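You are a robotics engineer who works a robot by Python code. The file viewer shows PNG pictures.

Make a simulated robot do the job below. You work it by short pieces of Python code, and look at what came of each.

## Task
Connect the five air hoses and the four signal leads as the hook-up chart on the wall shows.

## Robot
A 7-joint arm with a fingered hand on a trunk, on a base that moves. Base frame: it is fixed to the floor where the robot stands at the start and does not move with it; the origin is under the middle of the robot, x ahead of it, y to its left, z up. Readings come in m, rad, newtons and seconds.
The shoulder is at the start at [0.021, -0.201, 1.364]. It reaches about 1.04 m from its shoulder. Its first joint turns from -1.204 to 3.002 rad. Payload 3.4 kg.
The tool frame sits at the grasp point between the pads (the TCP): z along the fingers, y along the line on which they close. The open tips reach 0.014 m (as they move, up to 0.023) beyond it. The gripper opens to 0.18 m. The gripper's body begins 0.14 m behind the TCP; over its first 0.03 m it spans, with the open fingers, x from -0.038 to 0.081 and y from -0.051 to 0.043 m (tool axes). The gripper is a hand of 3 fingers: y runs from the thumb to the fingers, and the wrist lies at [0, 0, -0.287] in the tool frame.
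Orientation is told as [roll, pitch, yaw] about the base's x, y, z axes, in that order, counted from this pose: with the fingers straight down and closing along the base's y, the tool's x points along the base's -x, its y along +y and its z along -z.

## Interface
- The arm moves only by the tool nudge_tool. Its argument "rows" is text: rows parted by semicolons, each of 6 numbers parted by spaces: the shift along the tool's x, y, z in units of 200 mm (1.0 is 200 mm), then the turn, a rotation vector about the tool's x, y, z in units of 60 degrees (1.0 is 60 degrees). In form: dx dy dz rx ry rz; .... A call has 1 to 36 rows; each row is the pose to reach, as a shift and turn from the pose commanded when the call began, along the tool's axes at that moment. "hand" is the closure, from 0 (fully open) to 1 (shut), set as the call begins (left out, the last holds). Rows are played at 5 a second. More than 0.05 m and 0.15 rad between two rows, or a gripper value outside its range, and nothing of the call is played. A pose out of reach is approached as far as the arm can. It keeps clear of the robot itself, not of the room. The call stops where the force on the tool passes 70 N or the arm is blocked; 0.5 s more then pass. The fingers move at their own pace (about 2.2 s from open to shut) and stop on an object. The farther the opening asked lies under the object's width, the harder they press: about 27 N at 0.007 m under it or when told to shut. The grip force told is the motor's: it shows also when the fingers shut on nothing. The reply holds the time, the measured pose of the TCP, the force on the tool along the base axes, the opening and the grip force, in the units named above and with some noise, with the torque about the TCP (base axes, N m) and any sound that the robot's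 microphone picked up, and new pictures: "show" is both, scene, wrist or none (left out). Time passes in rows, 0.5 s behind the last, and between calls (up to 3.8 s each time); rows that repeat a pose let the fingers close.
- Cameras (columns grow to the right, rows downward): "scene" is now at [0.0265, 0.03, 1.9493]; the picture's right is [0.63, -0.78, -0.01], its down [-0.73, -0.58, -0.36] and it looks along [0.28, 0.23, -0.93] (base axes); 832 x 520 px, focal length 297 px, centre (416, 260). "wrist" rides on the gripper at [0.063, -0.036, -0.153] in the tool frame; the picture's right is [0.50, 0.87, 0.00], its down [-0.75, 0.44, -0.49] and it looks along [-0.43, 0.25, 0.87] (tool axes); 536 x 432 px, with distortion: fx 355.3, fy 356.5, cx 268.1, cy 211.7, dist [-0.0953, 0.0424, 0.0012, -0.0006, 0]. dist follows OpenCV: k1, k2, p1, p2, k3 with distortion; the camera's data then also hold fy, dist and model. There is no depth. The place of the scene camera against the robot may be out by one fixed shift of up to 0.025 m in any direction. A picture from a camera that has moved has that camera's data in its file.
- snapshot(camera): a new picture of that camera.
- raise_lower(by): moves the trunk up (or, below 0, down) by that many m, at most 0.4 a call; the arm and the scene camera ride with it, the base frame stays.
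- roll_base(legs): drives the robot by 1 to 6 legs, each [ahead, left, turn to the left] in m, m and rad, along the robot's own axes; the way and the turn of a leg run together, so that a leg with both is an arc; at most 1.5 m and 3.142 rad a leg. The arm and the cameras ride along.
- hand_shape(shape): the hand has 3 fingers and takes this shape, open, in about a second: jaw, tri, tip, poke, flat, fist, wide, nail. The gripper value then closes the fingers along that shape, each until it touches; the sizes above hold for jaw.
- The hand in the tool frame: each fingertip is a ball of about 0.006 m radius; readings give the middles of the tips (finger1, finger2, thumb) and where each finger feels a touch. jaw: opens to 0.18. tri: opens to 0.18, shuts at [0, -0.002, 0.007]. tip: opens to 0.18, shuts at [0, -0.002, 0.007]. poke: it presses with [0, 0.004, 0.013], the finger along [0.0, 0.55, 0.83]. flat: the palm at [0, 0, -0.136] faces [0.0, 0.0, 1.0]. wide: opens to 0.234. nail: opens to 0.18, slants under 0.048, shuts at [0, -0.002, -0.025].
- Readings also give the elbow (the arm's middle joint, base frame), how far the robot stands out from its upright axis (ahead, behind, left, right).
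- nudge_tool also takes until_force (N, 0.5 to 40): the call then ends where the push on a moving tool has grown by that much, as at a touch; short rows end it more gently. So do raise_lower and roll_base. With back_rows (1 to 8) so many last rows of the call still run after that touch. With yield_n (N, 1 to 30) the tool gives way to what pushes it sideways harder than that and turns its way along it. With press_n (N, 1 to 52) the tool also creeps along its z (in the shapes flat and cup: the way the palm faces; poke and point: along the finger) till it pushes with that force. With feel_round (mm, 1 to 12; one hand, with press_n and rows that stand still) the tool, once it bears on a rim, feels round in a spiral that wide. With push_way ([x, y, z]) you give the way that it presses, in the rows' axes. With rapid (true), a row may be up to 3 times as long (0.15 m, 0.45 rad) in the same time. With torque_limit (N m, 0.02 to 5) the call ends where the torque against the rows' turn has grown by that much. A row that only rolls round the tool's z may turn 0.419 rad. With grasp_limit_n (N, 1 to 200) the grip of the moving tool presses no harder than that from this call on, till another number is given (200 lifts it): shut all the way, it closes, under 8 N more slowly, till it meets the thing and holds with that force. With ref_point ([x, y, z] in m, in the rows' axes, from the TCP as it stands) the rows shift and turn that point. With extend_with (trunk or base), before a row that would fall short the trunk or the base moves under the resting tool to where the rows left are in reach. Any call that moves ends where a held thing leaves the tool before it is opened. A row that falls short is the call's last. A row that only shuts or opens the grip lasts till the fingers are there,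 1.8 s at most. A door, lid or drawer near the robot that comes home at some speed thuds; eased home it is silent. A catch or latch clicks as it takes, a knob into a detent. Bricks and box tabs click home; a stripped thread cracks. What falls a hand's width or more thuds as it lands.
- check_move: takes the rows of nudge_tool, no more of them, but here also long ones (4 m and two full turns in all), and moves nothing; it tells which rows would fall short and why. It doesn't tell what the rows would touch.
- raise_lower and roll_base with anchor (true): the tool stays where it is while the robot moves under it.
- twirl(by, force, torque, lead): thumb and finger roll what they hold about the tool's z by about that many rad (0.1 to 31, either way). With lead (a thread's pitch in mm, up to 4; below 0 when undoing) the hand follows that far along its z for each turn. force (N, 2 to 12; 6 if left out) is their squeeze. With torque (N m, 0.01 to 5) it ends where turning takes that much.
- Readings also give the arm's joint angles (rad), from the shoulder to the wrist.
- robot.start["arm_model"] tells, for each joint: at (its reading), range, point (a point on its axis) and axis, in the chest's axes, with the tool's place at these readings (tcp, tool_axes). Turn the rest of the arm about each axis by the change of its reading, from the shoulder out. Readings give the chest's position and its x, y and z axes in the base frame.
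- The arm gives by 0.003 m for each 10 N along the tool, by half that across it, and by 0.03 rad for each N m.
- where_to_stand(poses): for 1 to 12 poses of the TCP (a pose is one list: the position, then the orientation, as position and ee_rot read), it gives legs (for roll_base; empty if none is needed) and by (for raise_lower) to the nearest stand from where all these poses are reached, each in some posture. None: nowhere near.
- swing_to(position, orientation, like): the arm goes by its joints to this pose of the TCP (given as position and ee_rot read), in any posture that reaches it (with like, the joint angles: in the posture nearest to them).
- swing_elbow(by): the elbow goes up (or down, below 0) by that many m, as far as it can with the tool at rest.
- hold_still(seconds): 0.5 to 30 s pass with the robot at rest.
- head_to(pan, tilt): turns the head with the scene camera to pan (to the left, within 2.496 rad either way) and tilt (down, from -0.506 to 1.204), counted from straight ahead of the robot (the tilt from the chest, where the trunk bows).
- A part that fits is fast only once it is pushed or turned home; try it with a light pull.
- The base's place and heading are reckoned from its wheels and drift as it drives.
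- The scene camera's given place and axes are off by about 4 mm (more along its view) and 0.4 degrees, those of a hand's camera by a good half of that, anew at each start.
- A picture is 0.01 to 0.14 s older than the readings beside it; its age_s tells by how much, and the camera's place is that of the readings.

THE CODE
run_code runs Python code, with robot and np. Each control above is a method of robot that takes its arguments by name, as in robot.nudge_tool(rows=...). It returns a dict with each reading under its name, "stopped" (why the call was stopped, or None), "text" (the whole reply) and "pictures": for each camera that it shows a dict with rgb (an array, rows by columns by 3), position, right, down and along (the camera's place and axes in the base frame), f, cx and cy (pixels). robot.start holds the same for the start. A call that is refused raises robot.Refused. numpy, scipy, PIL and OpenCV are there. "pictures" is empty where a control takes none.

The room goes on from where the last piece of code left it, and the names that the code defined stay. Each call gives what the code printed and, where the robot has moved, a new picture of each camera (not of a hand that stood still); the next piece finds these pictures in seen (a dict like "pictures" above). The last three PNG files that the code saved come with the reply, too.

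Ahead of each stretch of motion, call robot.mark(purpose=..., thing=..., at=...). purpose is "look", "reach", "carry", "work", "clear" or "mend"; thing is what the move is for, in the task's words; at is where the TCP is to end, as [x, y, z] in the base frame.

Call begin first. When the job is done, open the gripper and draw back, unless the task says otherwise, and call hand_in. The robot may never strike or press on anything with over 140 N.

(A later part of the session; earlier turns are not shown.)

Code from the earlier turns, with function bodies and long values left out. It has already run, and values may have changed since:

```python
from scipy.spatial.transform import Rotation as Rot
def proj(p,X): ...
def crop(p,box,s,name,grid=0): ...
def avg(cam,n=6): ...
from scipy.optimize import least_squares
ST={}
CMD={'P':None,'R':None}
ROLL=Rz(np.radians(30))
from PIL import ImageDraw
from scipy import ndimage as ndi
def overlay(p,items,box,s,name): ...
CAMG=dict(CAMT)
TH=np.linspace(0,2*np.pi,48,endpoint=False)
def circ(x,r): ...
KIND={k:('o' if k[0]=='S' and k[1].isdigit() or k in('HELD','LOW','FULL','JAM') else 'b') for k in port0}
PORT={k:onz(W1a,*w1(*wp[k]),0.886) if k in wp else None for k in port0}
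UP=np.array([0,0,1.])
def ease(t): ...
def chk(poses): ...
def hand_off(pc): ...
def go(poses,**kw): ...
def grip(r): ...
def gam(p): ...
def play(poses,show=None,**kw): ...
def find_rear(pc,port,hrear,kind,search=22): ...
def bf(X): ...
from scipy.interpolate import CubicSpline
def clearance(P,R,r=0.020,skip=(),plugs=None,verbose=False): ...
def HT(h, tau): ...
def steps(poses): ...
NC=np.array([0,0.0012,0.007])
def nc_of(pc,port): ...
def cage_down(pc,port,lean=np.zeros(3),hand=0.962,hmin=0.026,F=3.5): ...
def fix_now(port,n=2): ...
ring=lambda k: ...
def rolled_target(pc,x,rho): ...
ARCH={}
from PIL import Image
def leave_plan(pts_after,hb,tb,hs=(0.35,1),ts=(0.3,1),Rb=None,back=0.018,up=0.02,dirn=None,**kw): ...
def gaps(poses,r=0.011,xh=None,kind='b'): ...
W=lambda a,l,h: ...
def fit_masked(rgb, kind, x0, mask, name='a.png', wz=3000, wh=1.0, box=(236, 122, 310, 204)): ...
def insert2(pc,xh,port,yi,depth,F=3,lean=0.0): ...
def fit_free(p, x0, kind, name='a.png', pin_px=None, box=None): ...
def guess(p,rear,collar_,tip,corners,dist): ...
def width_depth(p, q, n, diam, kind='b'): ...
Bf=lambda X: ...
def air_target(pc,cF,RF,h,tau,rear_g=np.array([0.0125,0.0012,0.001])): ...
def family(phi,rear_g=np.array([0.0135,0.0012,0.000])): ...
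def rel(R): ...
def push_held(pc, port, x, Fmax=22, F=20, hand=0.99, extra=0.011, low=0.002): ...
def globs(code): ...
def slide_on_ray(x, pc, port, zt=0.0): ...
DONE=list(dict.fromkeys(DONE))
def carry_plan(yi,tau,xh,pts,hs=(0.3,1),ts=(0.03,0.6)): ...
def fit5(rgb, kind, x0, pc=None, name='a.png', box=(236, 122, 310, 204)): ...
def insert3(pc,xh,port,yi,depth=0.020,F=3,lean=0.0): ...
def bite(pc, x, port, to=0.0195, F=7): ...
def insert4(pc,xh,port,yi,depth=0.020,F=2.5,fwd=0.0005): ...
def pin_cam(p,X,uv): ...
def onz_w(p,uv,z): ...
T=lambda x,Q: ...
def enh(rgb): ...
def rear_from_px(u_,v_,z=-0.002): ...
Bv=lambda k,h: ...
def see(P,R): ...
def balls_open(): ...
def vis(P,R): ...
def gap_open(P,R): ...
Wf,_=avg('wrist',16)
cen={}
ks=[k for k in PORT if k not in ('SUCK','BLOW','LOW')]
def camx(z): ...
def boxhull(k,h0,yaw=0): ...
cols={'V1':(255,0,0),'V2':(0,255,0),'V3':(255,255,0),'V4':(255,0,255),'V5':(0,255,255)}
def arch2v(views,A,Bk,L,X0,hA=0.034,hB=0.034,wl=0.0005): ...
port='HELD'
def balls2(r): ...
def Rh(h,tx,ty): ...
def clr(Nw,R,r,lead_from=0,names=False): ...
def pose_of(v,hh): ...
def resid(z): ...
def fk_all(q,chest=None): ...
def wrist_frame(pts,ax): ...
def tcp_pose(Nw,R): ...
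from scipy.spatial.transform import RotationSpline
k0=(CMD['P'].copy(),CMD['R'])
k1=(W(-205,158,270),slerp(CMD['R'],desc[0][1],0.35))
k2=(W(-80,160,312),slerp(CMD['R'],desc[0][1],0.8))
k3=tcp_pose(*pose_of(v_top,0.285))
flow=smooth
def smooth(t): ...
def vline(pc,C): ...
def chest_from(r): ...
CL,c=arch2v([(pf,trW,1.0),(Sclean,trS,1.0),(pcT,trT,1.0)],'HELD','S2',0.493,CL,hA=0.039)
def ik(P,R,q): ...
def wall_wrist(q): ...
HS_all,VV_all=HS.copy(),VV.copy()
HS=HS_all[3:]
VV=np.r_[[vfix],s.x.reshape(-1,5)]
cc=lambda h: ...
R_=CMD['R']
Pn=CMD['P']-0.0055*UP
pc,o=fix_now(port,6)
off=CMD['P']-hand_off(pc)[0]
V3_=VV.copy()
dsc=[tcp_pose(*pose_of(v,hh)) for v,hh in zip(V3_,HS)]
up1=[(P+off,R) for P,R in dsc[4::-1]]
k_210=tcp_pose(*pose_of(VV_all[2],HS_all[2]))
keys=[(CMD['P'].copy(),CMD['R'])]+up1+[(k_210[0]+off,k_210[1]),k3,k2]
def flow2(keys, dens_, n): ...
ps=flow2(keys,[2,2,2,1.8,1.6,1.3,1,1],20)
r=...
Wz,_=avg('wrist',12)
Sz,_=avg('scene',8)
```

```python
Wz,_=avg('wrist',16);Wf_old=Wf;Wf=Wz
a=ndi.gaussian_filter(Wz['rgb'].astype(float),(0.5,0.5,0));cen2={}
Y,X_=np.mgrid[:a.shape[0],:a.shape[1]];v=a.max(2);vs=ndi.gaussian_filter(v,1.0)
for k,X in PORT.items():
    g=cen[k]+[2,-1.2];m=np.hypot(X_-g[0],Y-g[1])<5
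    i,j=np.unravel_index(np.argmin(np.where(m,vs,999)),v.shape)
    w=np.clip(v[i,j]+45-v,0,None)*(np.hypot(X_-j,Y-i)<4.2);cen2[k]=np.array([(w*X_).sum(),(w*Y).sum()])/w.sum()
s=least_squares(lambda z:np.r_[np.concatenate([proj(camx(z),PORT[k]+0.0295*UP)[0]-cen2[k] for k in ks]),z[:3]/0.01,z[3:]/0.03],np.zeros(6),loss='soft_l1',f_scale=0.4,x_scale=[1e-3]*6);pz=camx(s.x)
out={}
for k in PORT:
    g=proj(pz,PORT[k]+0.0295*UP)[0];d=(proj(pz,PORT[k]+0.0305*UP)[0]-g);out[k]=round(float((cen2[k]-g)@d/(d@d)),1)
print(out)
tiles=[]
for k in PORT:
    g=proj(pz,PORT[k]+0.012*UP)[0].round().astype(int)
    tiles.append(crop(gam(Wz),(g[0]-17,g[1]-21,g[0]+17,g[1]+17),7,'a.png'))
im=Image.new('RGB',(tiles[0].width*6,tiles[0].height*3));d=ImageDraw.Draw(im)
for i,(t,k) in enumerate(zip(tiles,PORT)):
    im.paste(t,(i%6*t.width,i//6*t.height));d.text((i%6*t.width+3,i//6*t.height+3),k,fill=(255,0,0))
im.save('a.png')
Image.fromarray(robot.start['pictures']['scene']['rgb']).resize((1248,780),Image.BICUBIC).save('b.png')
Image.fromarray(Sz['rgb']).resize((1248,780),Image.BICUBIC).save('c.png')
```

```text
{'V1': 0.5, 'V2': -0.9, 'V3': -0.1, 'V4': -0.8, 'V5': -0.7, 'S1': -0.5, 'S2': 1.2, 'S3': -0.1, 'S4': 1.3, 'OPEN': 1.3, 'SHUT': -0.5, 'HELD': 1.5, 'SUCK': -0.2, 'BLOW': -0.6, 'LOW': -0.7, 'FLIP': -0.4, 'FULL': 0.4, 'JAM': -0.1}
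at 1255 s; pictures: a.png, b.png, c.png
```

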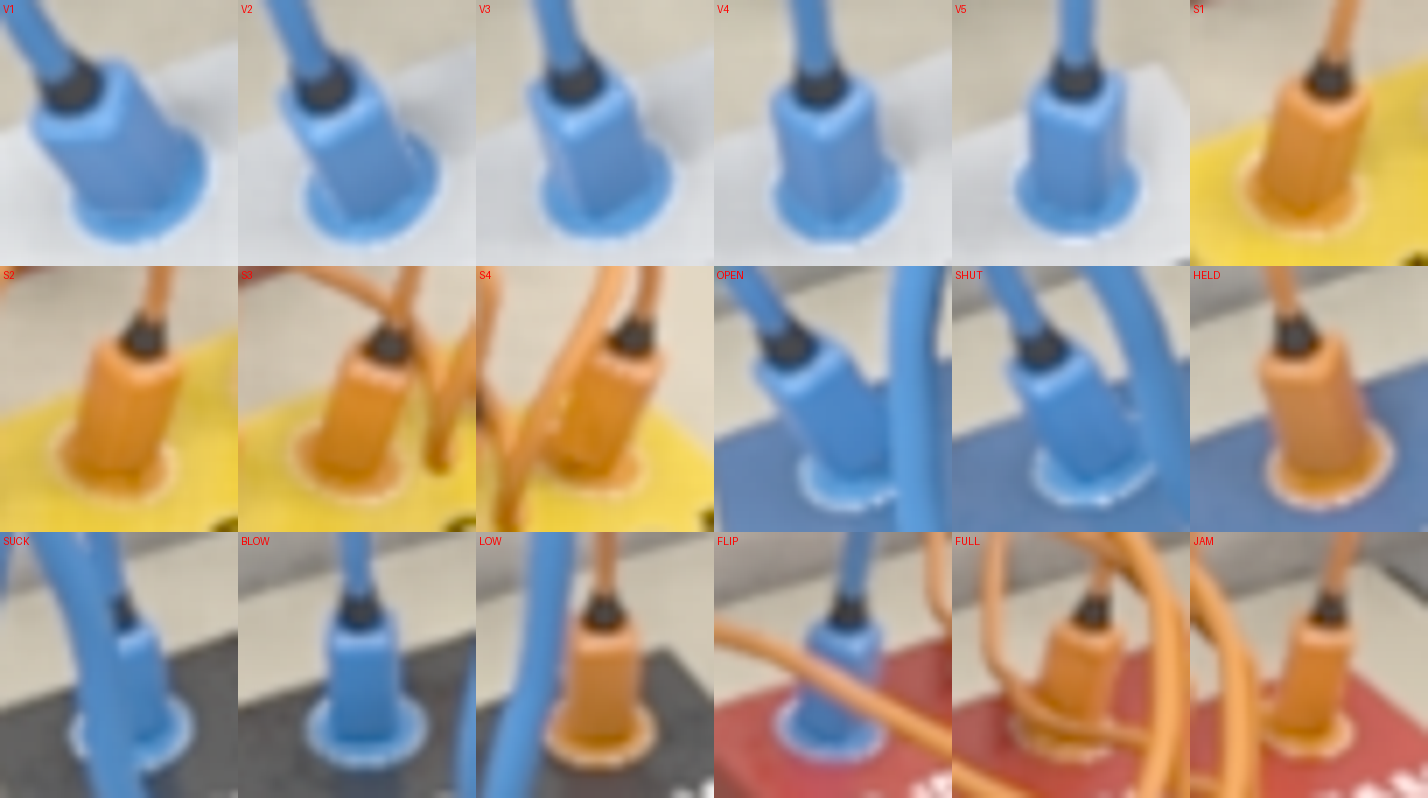

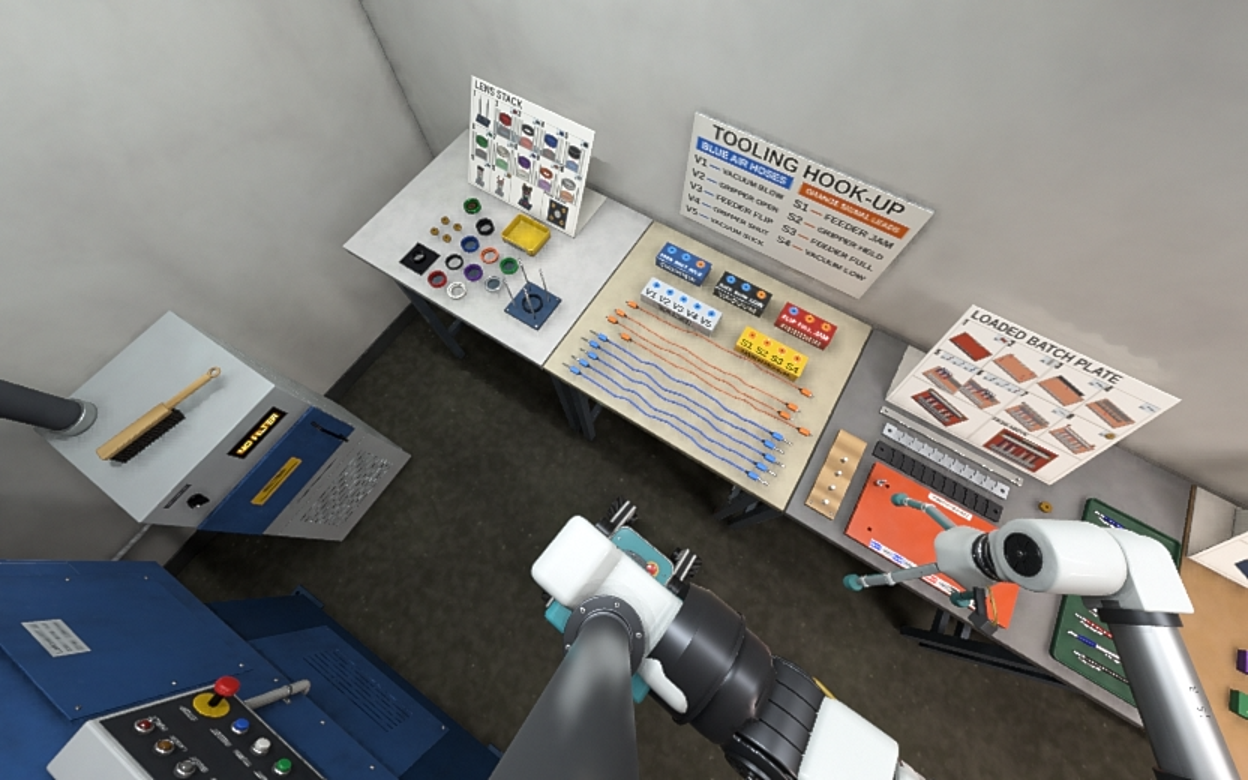

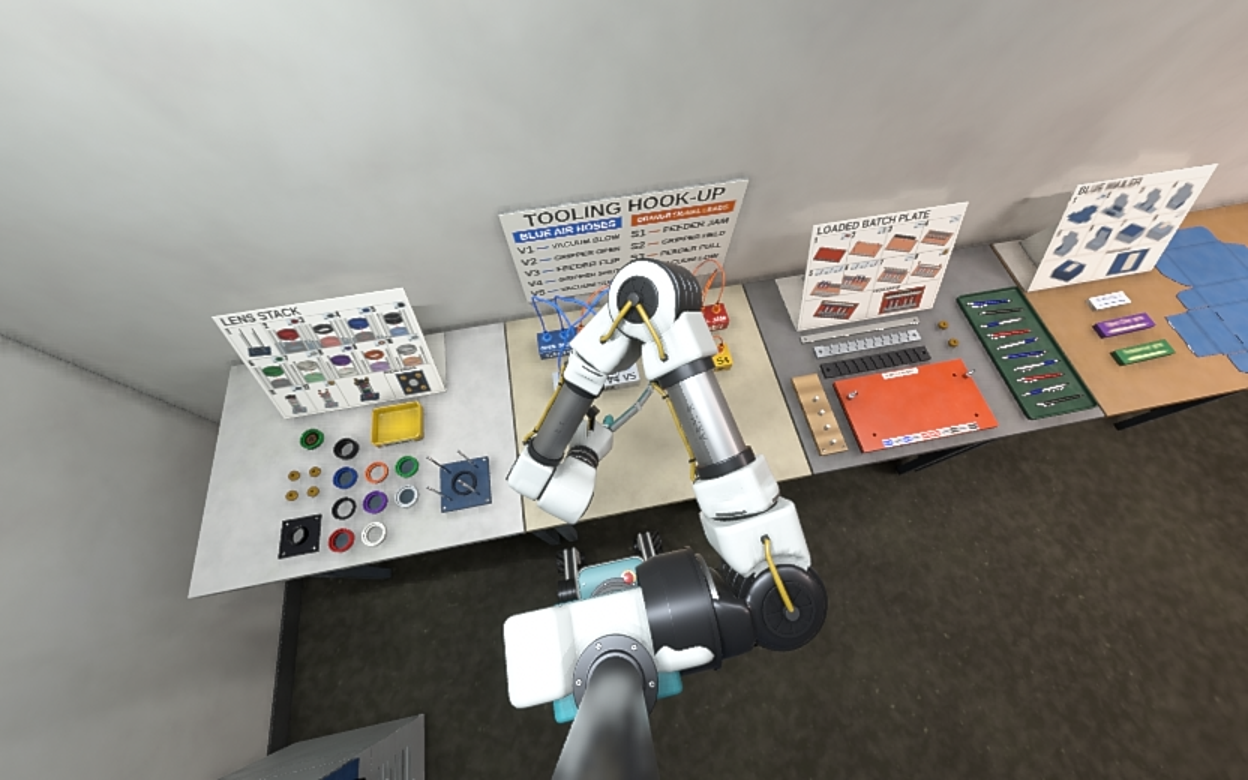

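```python
def fit_stand(p,k,yaw0,kind='b',name=None):
    # height gap and yaw of an upright plug from its collar, in one view
    a=p['rgb'].astype(float)
    it=[('hull',proj(p,Bv(k,0)+np.c_[circ(0,0.0118)[:,1:],np.zeros(48)]),(255,0,0))]
    for h0,c in ((0.0,(0,255,0)),(0.002,(255,0,255))):
        it+=[('hull',proj(p,np.r_[Bv(k,0.026+h0)+np.c_[circ(0,0.00482)[:,1:],np.zeros(48)],Bv(k,0.034+h0)+np.c_[circ(0,0.0031)[:,1:],np.zeros(48)]]),c)]
    it+=[('hull',proj(p,boxhull(k,0.0,yaw0)),(255,255,0))]
    g=proj(p,Bv(k,0.016))[0].round().astype(int)
    return overlay(gam(p),it,(g[0]-28,g[1]-34,g[0]+28,g[1]+34),8,'a.png')
ims=[fit_stand(pc,'OPEN',-0.9),fit_stand(pc,'SHUT',0.1),fit_stand(pc,'V2',0.0)]
im=Image.new('RGB',(ims[0].width*3,ims[0].height))
for i,t in enumerate(ims): im.paste(t,(i*t.width,0))
im.save('a.png')
def tile(p,k):
    it=[('hull',proj(p,Bv(k,0)+np.c_[circ(0,0.0118)[:,1:],np.zeros(48)]),(255,0,0))]
    it+=[('hull',proj(p,np.r_[Bv(k,0.026)+np.c_[circ(0,0.00482)[:,1:],np.zeros(48)],Bv(k,0.034)+np.c_[circ(0,0.0031)[:,1:],np.zeros(48)]]),(0,255,0))]
    g=proj(p,Bv(k,0.016))[0].round().astype(int);return overlay(gam(p),it,(g[0]-17,g[1]-20,g[0]+17,g[1]+20),13,'b.png')
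ims=[tile(pz,k) for k in ('OPEN','SHUT','V1')]
im=Image.new('RGB',(ims[0].width*3,ims[0].height))
for i,t in enumerate(ims): im.paste(t,(i*t.width,0))
im.save('b.png')
```

```text
at 1255 s; pictures: a.png, b.png
```

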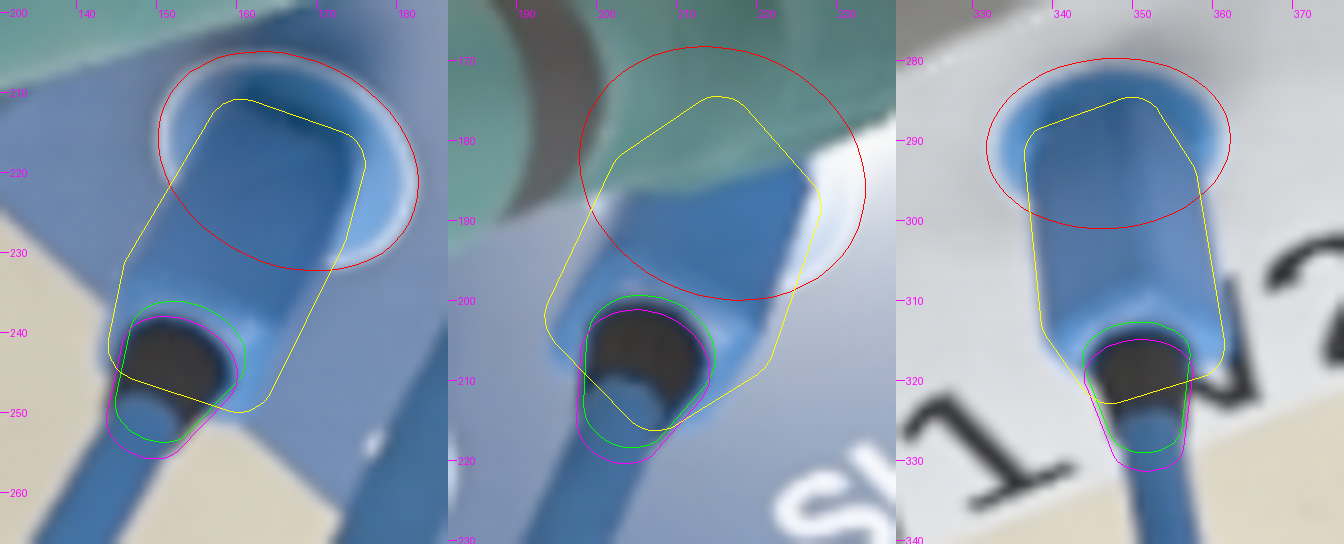

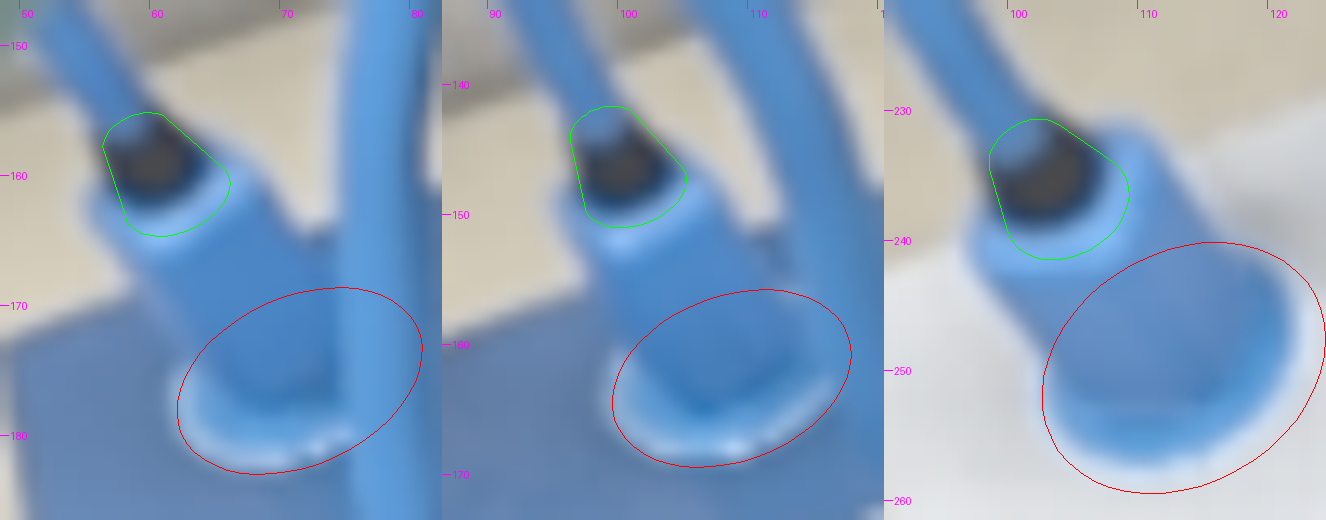

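```python
port='OPEN';hd=np.array([np.cos(-0.55),np.sin(-0.55),0])
pre=tcp_pose(PORT[port]-0.052*hd+0.072*UP,HT(-0.55,np.radians(22)))
finO=tcp_pose(PORT[port]+0.041*UP,HT(-0.55,np.radians(10)))
keysO=[(CMD['P'].copy(),CMD['R']),(W(-255,290,190),HT(-0.44,np.radians(48))),(W(-160,372,150),HT(-0.53,np.radians(30))),(W(-80,358,108),HT(-0.55,np.radians(24))),pre]
psO=flow(keysO,vmax=0.045,wmax=0.14)
inO=[tcp_pose(PORT[port]-0.052*(1-s)*hd+(0.041+0.031*(1-s)**1.3)*UP,HT(-0.55,np.radians(22-12*s**1.5))) for s in (0.12,0.32,0.55,0.76,0.92,1.0)]
print(len(psO),chk(psO+inO+[(finO[0]-0.028*UP,finO[1])]))
for i,(P,R) in enumerate(psO+inO):
    print((bf(P)*1000-[0,0,891.7]).round(),clr(P+R@ROLL.T@NC,R,0.0194,names=True),gap_open(P,R) if i<11 else clearance(P,R,0.0194))
```

```text
12 every row is in reach
[-275.  168.  200.] V3 th nose 158 | V1 th thimble 157 | V5 f1 nose 163 | V4 th thimble 135 | V2 th thimble 137 | wall th thimble 345 | lead th thimble 292 (101, 0.389, 1.003)
[-274.  195.  199.] V3 th nose 163 | V1 th thimble 150 | V5 f1 thimble 175 | V4 th nose 143 | V2 th thimble 132 | wall th thimble 344 | lead th thimble 291 (102, 0.415, 1.004)
[-271.  229.  197.] V3 th nose 172 | V1 th thimble 144 | V5 f1 thimble 191 | V4 f1 nose 156 | V2 th thimble 129 | wall th thimble 340 | lead th thimble 290 (110, 0.447, 1.005)
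[-263.  267.  193.] V3 f1 nose 180 | V1 th thimble 140 | V5 f1 thimble 211 | V4 f1 thimble 167 | V2 th thimble 132 | wall th thimble 331 | lead th thimble 290 (123, 0.483, 1.006)
[-247.  306.  187.] V3 f1 thimble 186 | V1 th thimble 135 | V5 f1 thimble 230 | V4 f1 thimble 180 | V2 f1 thimble 136 | wall th thimble 314 | lead th thimble 286 (135, 0.52, 1.005)
[-221.  340.  176.] V3 f1 thimble 188 | V1 f1 thimble 127 | V5 f1 thimble 245 | V4 f1 thimble 191 | V2 f1 thimble 131 | wall th thimble 287 | lead th thimble 276 (111, 0.552, 1.002)
[-185.  364.  161.] V3 f1 thimble 185 | V1 f1 thimble 110 | V5 f1 thimble 254 | V4 f1 thimble 185 | V2 f1 thimble 126 | wall th mid 249 | lead f1 thimble 256 (85, 0.575, 0.995)
[-145.  374.  143.] V3 f1 thimble 177 | V1 f1 thimble 93 | V5 f1 thimble 252 | V4 f1 thimble 165 | V2 f1 thimble 119 | wall th mid 203 | lead f1 thimble 226 (52, 0.585, 0.983)
[-106.  369.  124.] V3 f1 thimble 165 | V1 f1 thimble 78 | V5 f1 mid 239 | V4 f1 thimble 134 | V2 f1 mid 101 | wall th mid 160 | lead f1 thimble 192 (16, 0.583, 0.968)
[-75. 355. 105.] V3 f1 thimble 150 | V1 f1 mid 64 | V5 f1 mid 216 | V4 f1 thimble 103 | V2 camera 78 | wall th mid 127 | lead f1 thimble 159 (13, 0.57, 0.951)
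[-55. 338.  89.] V3 f1 mid 132 | V1 f1 mid 47 | V5 f1 mid 194 | V4 f1 thimble 78 | V2 camera 47 | wall th mid 105 | lead f1 thimble 130 (20, 0.555, 0.937)
[-42. 326.  79.] V3 f1 mid 121 | V1 f1 mid 41 | V5 f1 mid 180 | V4 f1 thimble 62 | V2 camera 28 | wall th mid 92 | lead f1 thimble 111 (0.0509, 'f1 nose / OPEN collar')
[-37. 322.  74.] V3 f1 mid 117 | V1 f1 mid 41 | V5 f1 mid 175 | V4 f1 thimble 56 | V2 camera 21 | wall th mid 87 | lead f1 thimble 104 (0.0434, 'f1 nose / OPEN collar')
[-29. 315.  66.] V3 f1 mid 113 | V1 f1 mid 45 | V5 f1 mid 165 | V4 f1 thimble 45 | V2 camera 11 | wall th mid 77 | lead f1 thimble 93 (0.0317, 'f1 nose / OPEN collar')
[-19. 308.  59.] V3 f1 mid 109 | V1 f1 prox 52 | V5 f1 mid 152 | V4 f1 mid 32 | V2 palm 7 | wall th mid 64 | lead f1 thimble 81 (0.0192, 'f1 nose / OPEN collar')
[-10. 301.  53.] V3 f1 mid 109 | V1 f1 prox 61 | V5 f1 mid 139 | V4 f1 mid 19 | V2 palm -10 | wall th mid 52 | lead f1 thimble 70 (0.0099, 'f1 nose / OPEN collar')
[ -3. 295.  49.] V3 f1 mid 110 | V1 f1 prox 68 | V5 f1 mid 129 | V4 f1 prox 9 | V2 palm -25 | wall th mid 43 | lead f1 thimble 62 (0.0082, 'f1 nose / OPEN collar')
[ -0. 293.  48.] V3 f1 mid 111 | V1 palm 70 | V5 f1 mid 124 | V4 f1 prox 4 | V2 palm -32 | wall th mid 38 | lead f1 thimble 58 (0.0073, 'f2 nose / OPEN')
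at 1255 s; pictures: scene, wrist
```

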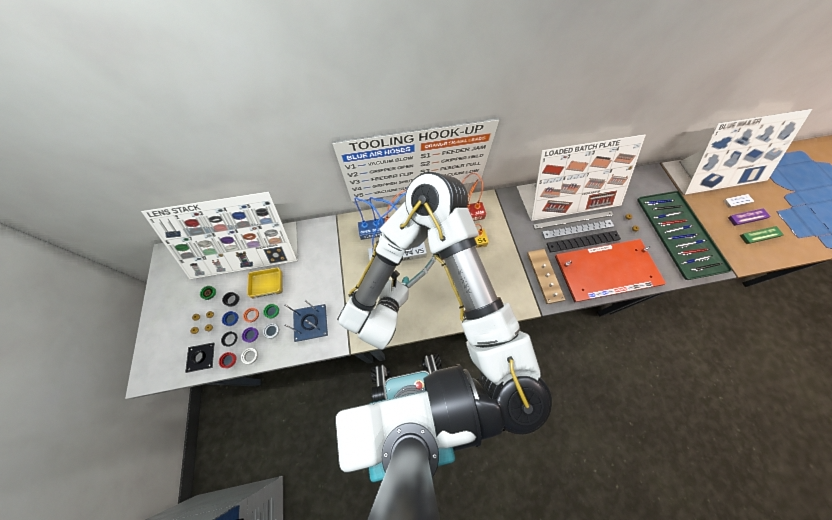

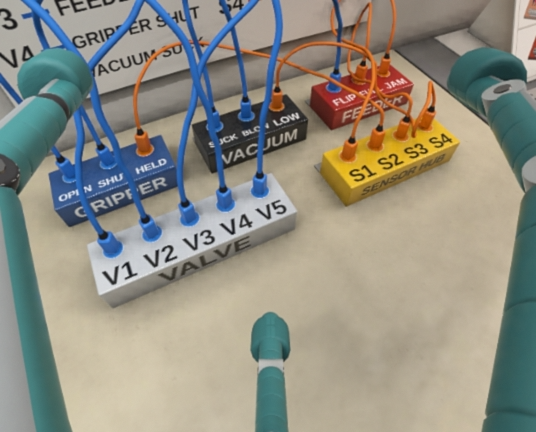

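```python
robot.mark(purpose='mend',thing='plug of the V2 hose, 1.5 mm proud in GRIPPER OPEN',at=finO[0].tolist())
r=play(psO,hand=0.86,grasp_limit_n=9);grip(r);print(r['elbow'])
pc,o=fix_now(port,6);print(list(o),hand_off(pc)[0]-CMD['P'],'NC',nc_of(pc,port))
pcPre=pc
overlay(gam(pc),[('pts',vline(pc,C),cols[k]) for k,C in ARCH.items()],(100,0,536,330),3,'b.png')
ims=[fit_stand(pc,'OPEN',-0.9),fit_stand(pc,'SHUT',0.1)]
im=Image.new('RGB',(ims[0].width*2,ims[0].height))
for i,t in enumerate(ims): im.paste(t,(i*t.width,0))
im.save('a.png')
```

```text
grip [0.3, 0.1, 0.9] 0.0253 0.0 tips [[9.7, 15.1, 7.1], [-18.6, -0.4, 7.3], [9.7, -16.4, 6.8]] touch [] None None
[0.5064, 0.2416, 1.3388]
['V1', 'V3', 'OPEN', 'SHUT'] [-0.0014  0.0002 -0.0018] NC [-0.0458  0.0274  0.0702]
at 1258 s; pictures: scene, wrist, b.png, a.png
```

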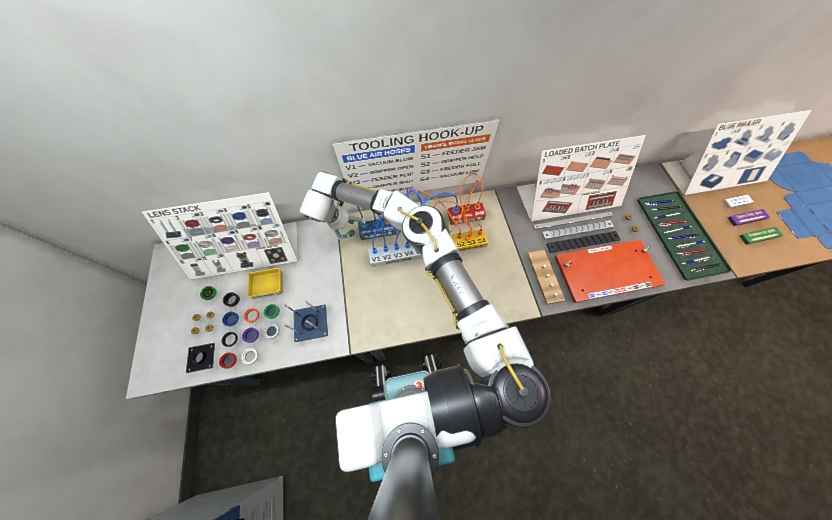

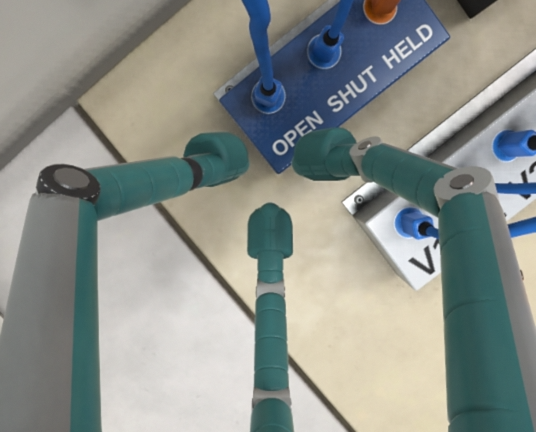

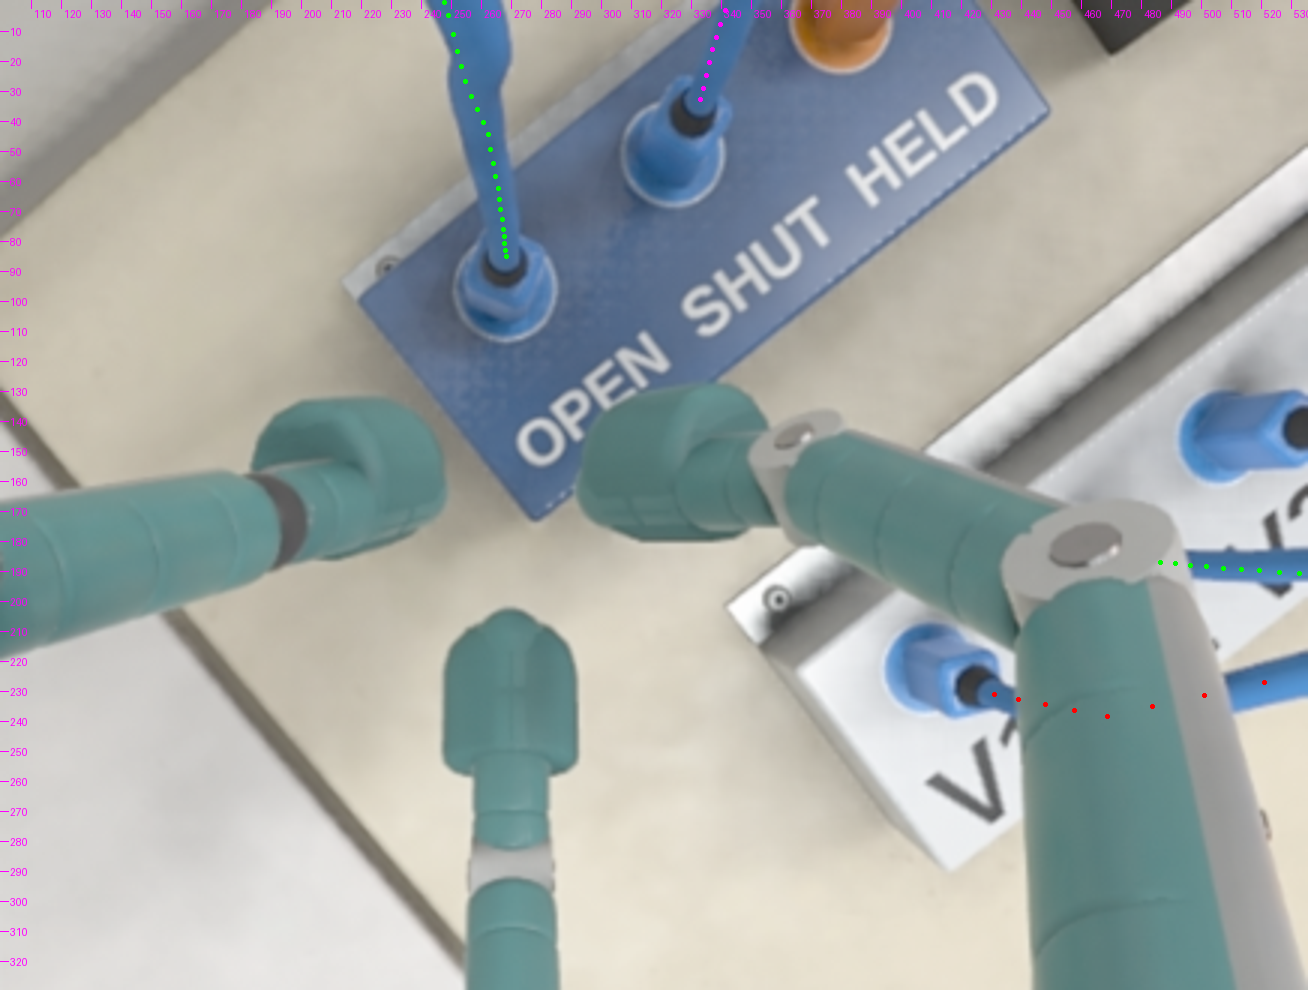

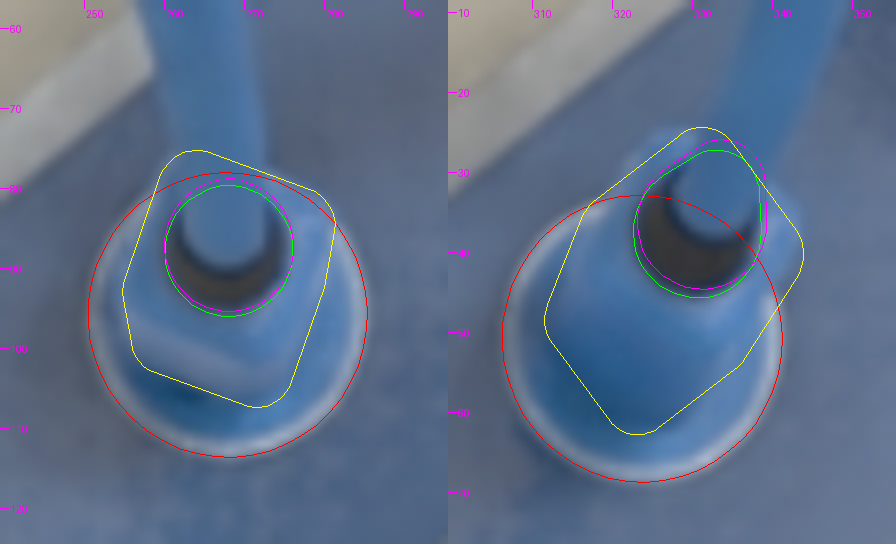

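```python
off=CMD['P']-hand_off(pc)[0]
inO=[tcp_pose(PORT[port]+off-0.052*(1-s)*hd+(0.041+0.031*(1-s)**1.3)*UP,HT(-0.55,np.radians(22-11*s**1.5))) for s in (0.10,0.27,0.46,0.65,0.81,0.93,1.0)]
r=go(inO);grip(r)
pc,o=fix_now(port,4);lean,cpx,rad=find_rear(pc,port,0.028,KIND[port],20);print(list(o),'lean',lean,'NC',nc_of(pc,port))
overlay(gam(pc),[('hull',cpx+np.c_[np.cos(TH),np.sin(TH)]*rad,(0,255,255)),('pts',proj(pc,PORT[port]+np.outer([0,0.028],UP)),(255,0,0)),('pts',proj(CAMG,NC),(0,255,0))],(215,115,325,225),7,'a.png')
```

```text
grip [0.7, 0.2, -0.5] 0.0253 0.1 tips [[9.7, 15.1, 7.1], [-18.6, -0.4, 7.3], [9.7, -16.4, 6.8]] touch [] None None
['V1', 'OPEN', 'SHUT'] lean [-0.0007  0.0004  0.    ] NC [-0.0007 -0.0005  0.041 ]
at 1261 s; pictures: scene, wrist, a.png
```

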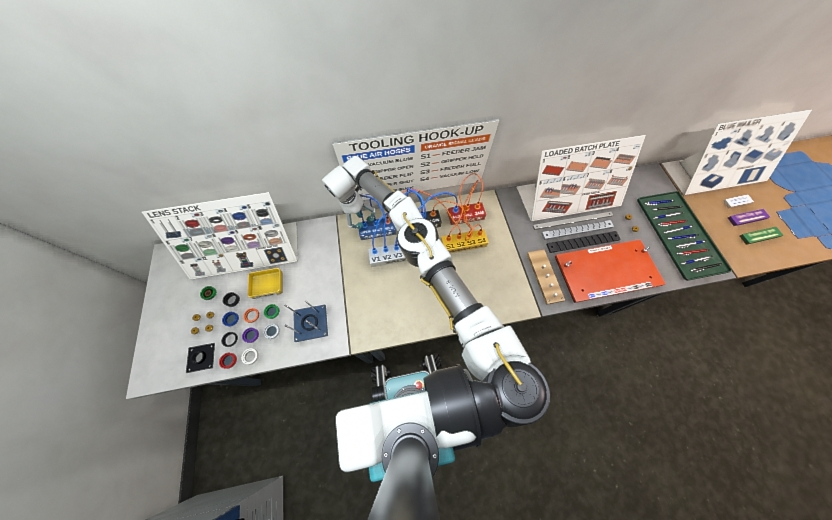

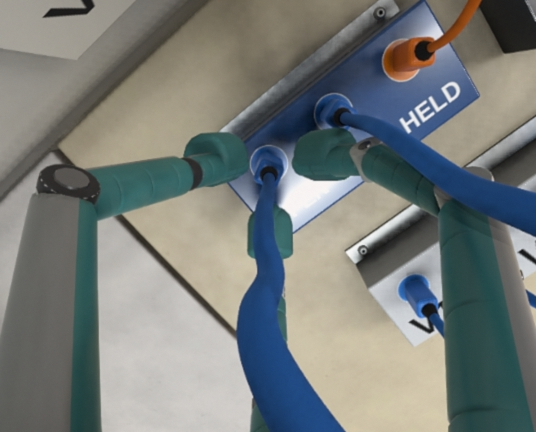

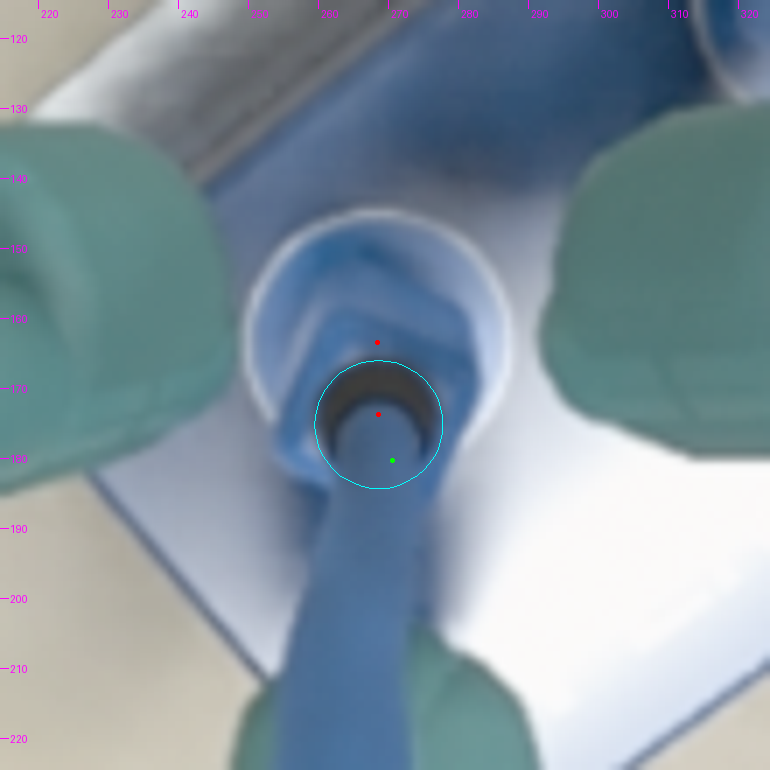

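```python
robot.mark(purpose='work',thing='press the plug right home in GRIPPER OPEN',at=(CMD['P']-0.012*UP).tolist())
pc=cage_down(pc,port,lean*0.4,hand=0.954,hmin=0.024,F=4)
```

```text
grip [-0.3, 0.0, -0.4] 0.0089 0.1 tips [[4.7, 10.0, 7.3], [-11.7, 0.5, 6.2], [5.6, -10.1, 8.1]] touch [] stopped in row 2: the held thing left the tool; the commanded pose is now the measured one None
grip [-0.4, -0.4, 2.5] 0.0078 0.0 tips [[4.7, 10.0, 7.3], [-9.9, 0.2, 6.3], [5.6, -10.1, 8.1]] touch [None, [-7.8, 2.4, 13.7], None] stopped in row 6: the force on the tool changed by as much as was asked; the commanded pose now lies on the row's line, as far along as the tool got None
['V1', 'SHUT', 'HELD'] NC [0.0022 0.001  0.0345]
at 1264 s; pictures: scene, wrist, a.png
```

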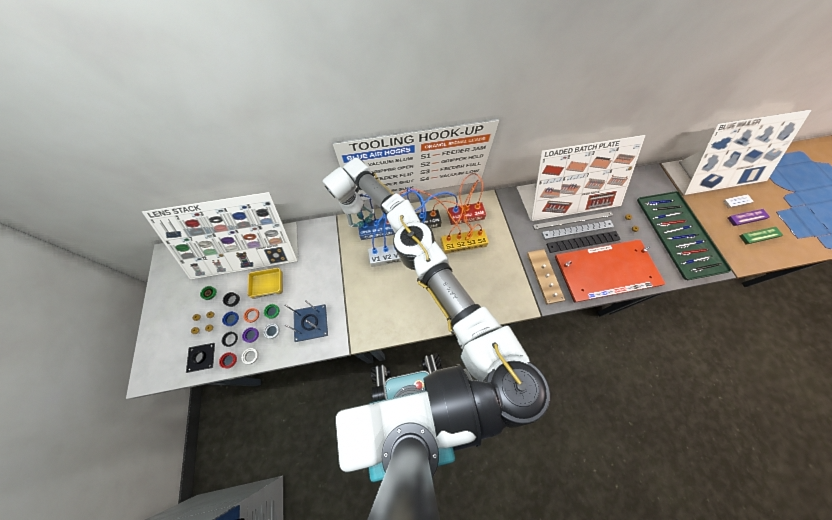

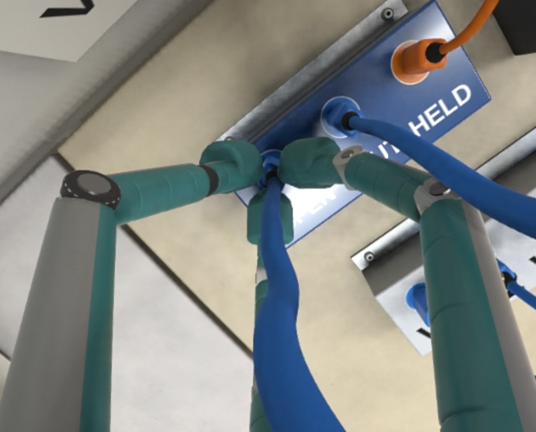

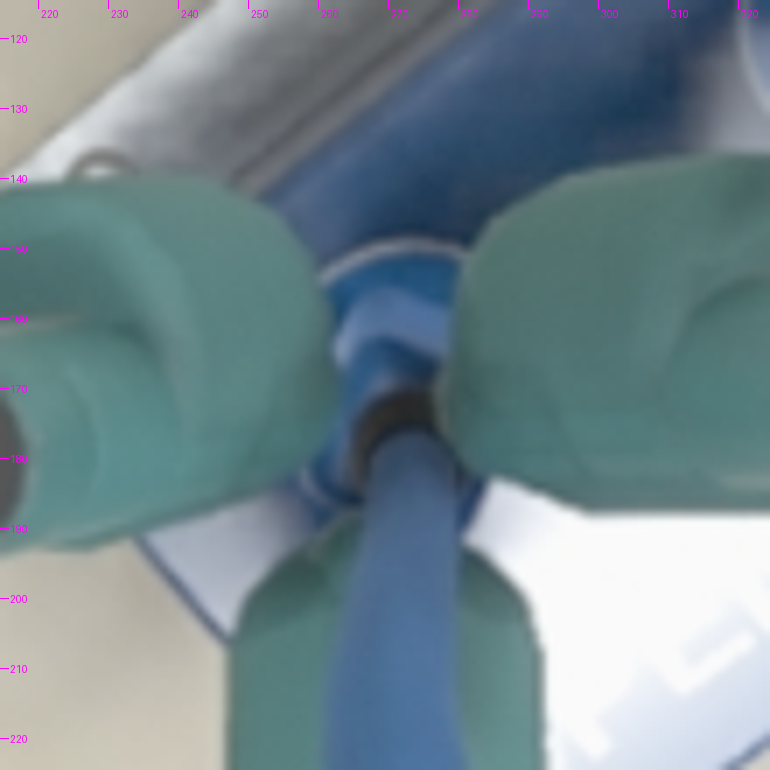

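```python
e=nc_of(pc,port);R_=CMD['R'];P1=CMD['P']-np.r_[e[:2]*0.9,0]
r=play([(P1,R_)],hand=0.960,grasp_limit_n=8);grip(r)
CMD['P'],CMD['R']=(P1,R_) if not r['stopped'] else (CMD['P'],CMD['R'])
nc0=e-np.r_[e[:2]*0.9,0];z0=ST['P'].copy();h=0
for n in (3,1,1,1,1):
    r=play([(P1-(h+0.003*(i+1))*UP,R_) for i in range(n)]);h+=0.003*n
    print(round(h,3),'NC',((nc0+ST['P']-z0)*1000).round(1),r['force'],r.get('heard'),r['stopped'])
    if r['stopped'] or r['force'][2]>18 or np.hypot(*r['force'][:2])>8 or (nc0+ST['P']-z0)[2]<0.0245: break
grip(r);pc,o=fix_now(port,3);print(list(o),'NC',nc_of(pc,port));crop(gam(pc),(215,115,325,225),7,'b.png',10)
```

```text
grip [0.3, 0.8, 2.2] 0.0067 0.2 tips [[5.1, 8.8, 6.9], [-10.7, -0.7, 6.8], [5.2, -9.5, 8.1]] touch [None, [-9.7, 1.0, 12.7], None] None None
0.009 NC [-1.4  0.2 32.2] [-3.0, 2.9, 12.7] None None
0.012 NC [-1.2  0.1 32.5] [-2.7, 1.5, 16.6] None None
0.015 NC [-1.7  0.3 32.4] [-2.7, 1.3, 22.4] None None
grip [-2.7, 1.3, 22.4] 0.0065 0.1 tips [[5.0, 9.0, 7.8], [-7.7, 0.1, 6.8], [5.2, -9.5, 8.1]] touch [[3.5, 3.9, 7.9], [-6.6, 3.2, 13.1], None] None None
['V1', 'OPEN', 'SHUT', 'HELD'] NC [-0.0009  0.002   0.0312]
at 1268 s; pictures: scene, wrist, b.png
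```

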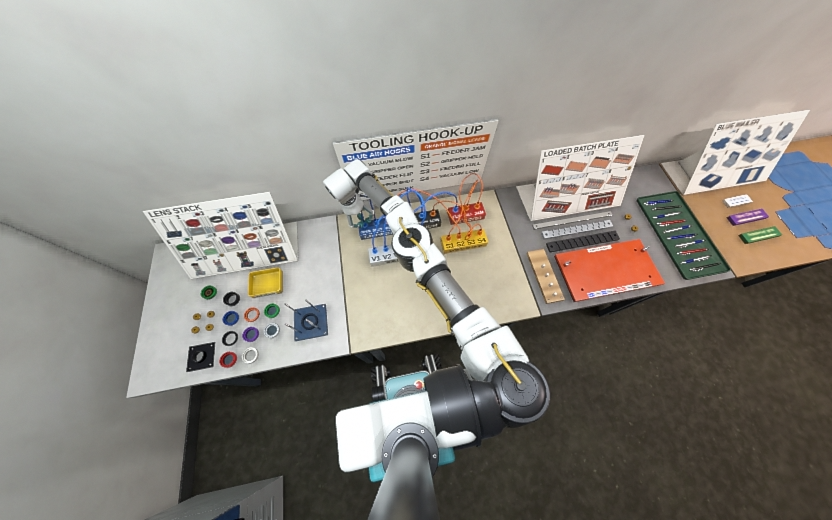

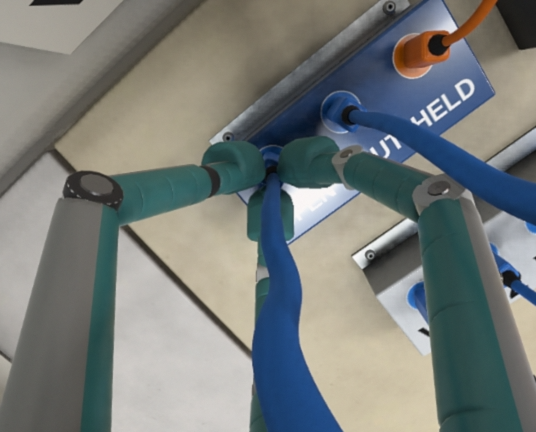

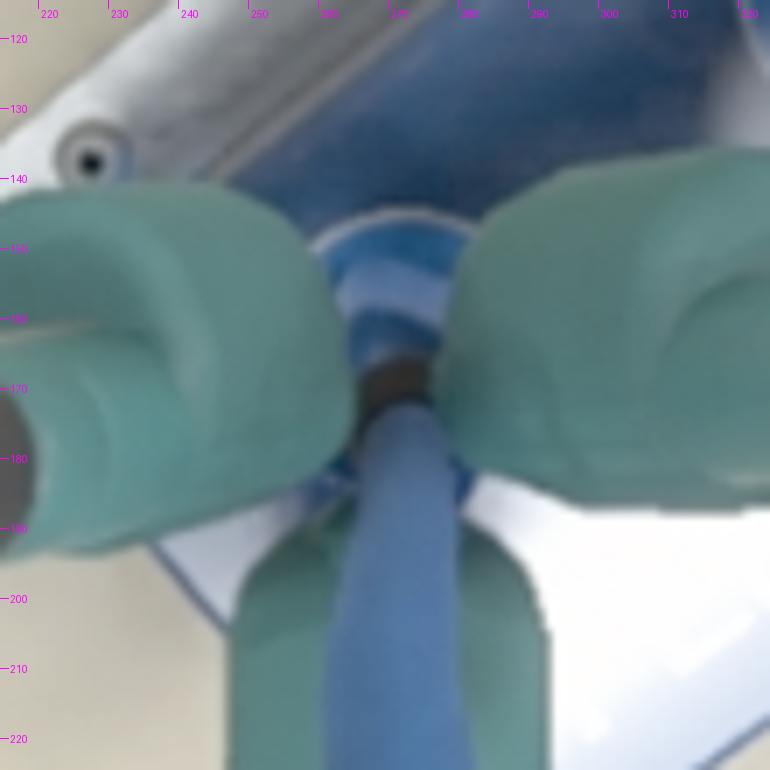

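```python
R_=CMD['R'];Pz=np.r_[CMD['P'][:2],ST['P'][2]]
robot.mark(purpose='clear',thing='plug of the V2 hose in GRIPPER OPEN',at=pre[0].tolist())
r=play([(0.5*(Pz+CMD['P']),R_),(Pz+0.003*UP,R_)]);print(r['force'],r['stopped'])
r=play([(CMD['P'].copy(),CMD['R'])],hand=0.86,grasp_limit_n=9);grip(r)
out=[inO[-1]]+inO[-3::-1]+[(pre[0]+off,pre[1])];print(steps(out))
r=go(out);grip(r)
pc,o=fix_now(port,6);print(list(o),'NC',nc_of(pc,port))
ims=[fit_stand(pcPre,'OPEN',-0.9),fit_stand(pc,'OPEN',-0.9),fit_stand(pc,'SHUT',0.1)]
im=Image.new('RGB',(ims[0].width*3,ims[0].height))
for i,t in enumerate(ims): im.paste(t,(i*t.width,0))
im.save('a.png')
```

```text
[0.1, -0.8, -0.1] None
grip [-0.7, 0.7, 0.5] 0.024 0.1 tips [[10.8, 15.8, 7.4], [-19.7, 0.3, 7.3], [9.6, -16.8, 8.2]] touch [] None None
(np.float64(0.012), 0.052)
grip [0.9, -0.8, 0.2] 0.0237 0.1 tips [[10.8, 15.8, 7.4], [-19.7, 0.3, 7.3], [9.6, -16.8, 8.2]] touch [] None None
['V1', 'V3', 'OPEN', 'SHUT'] NC [-0.0423  0.0255  0.0745]
at 1273 s; pictures: scene, wrist, a.png
```

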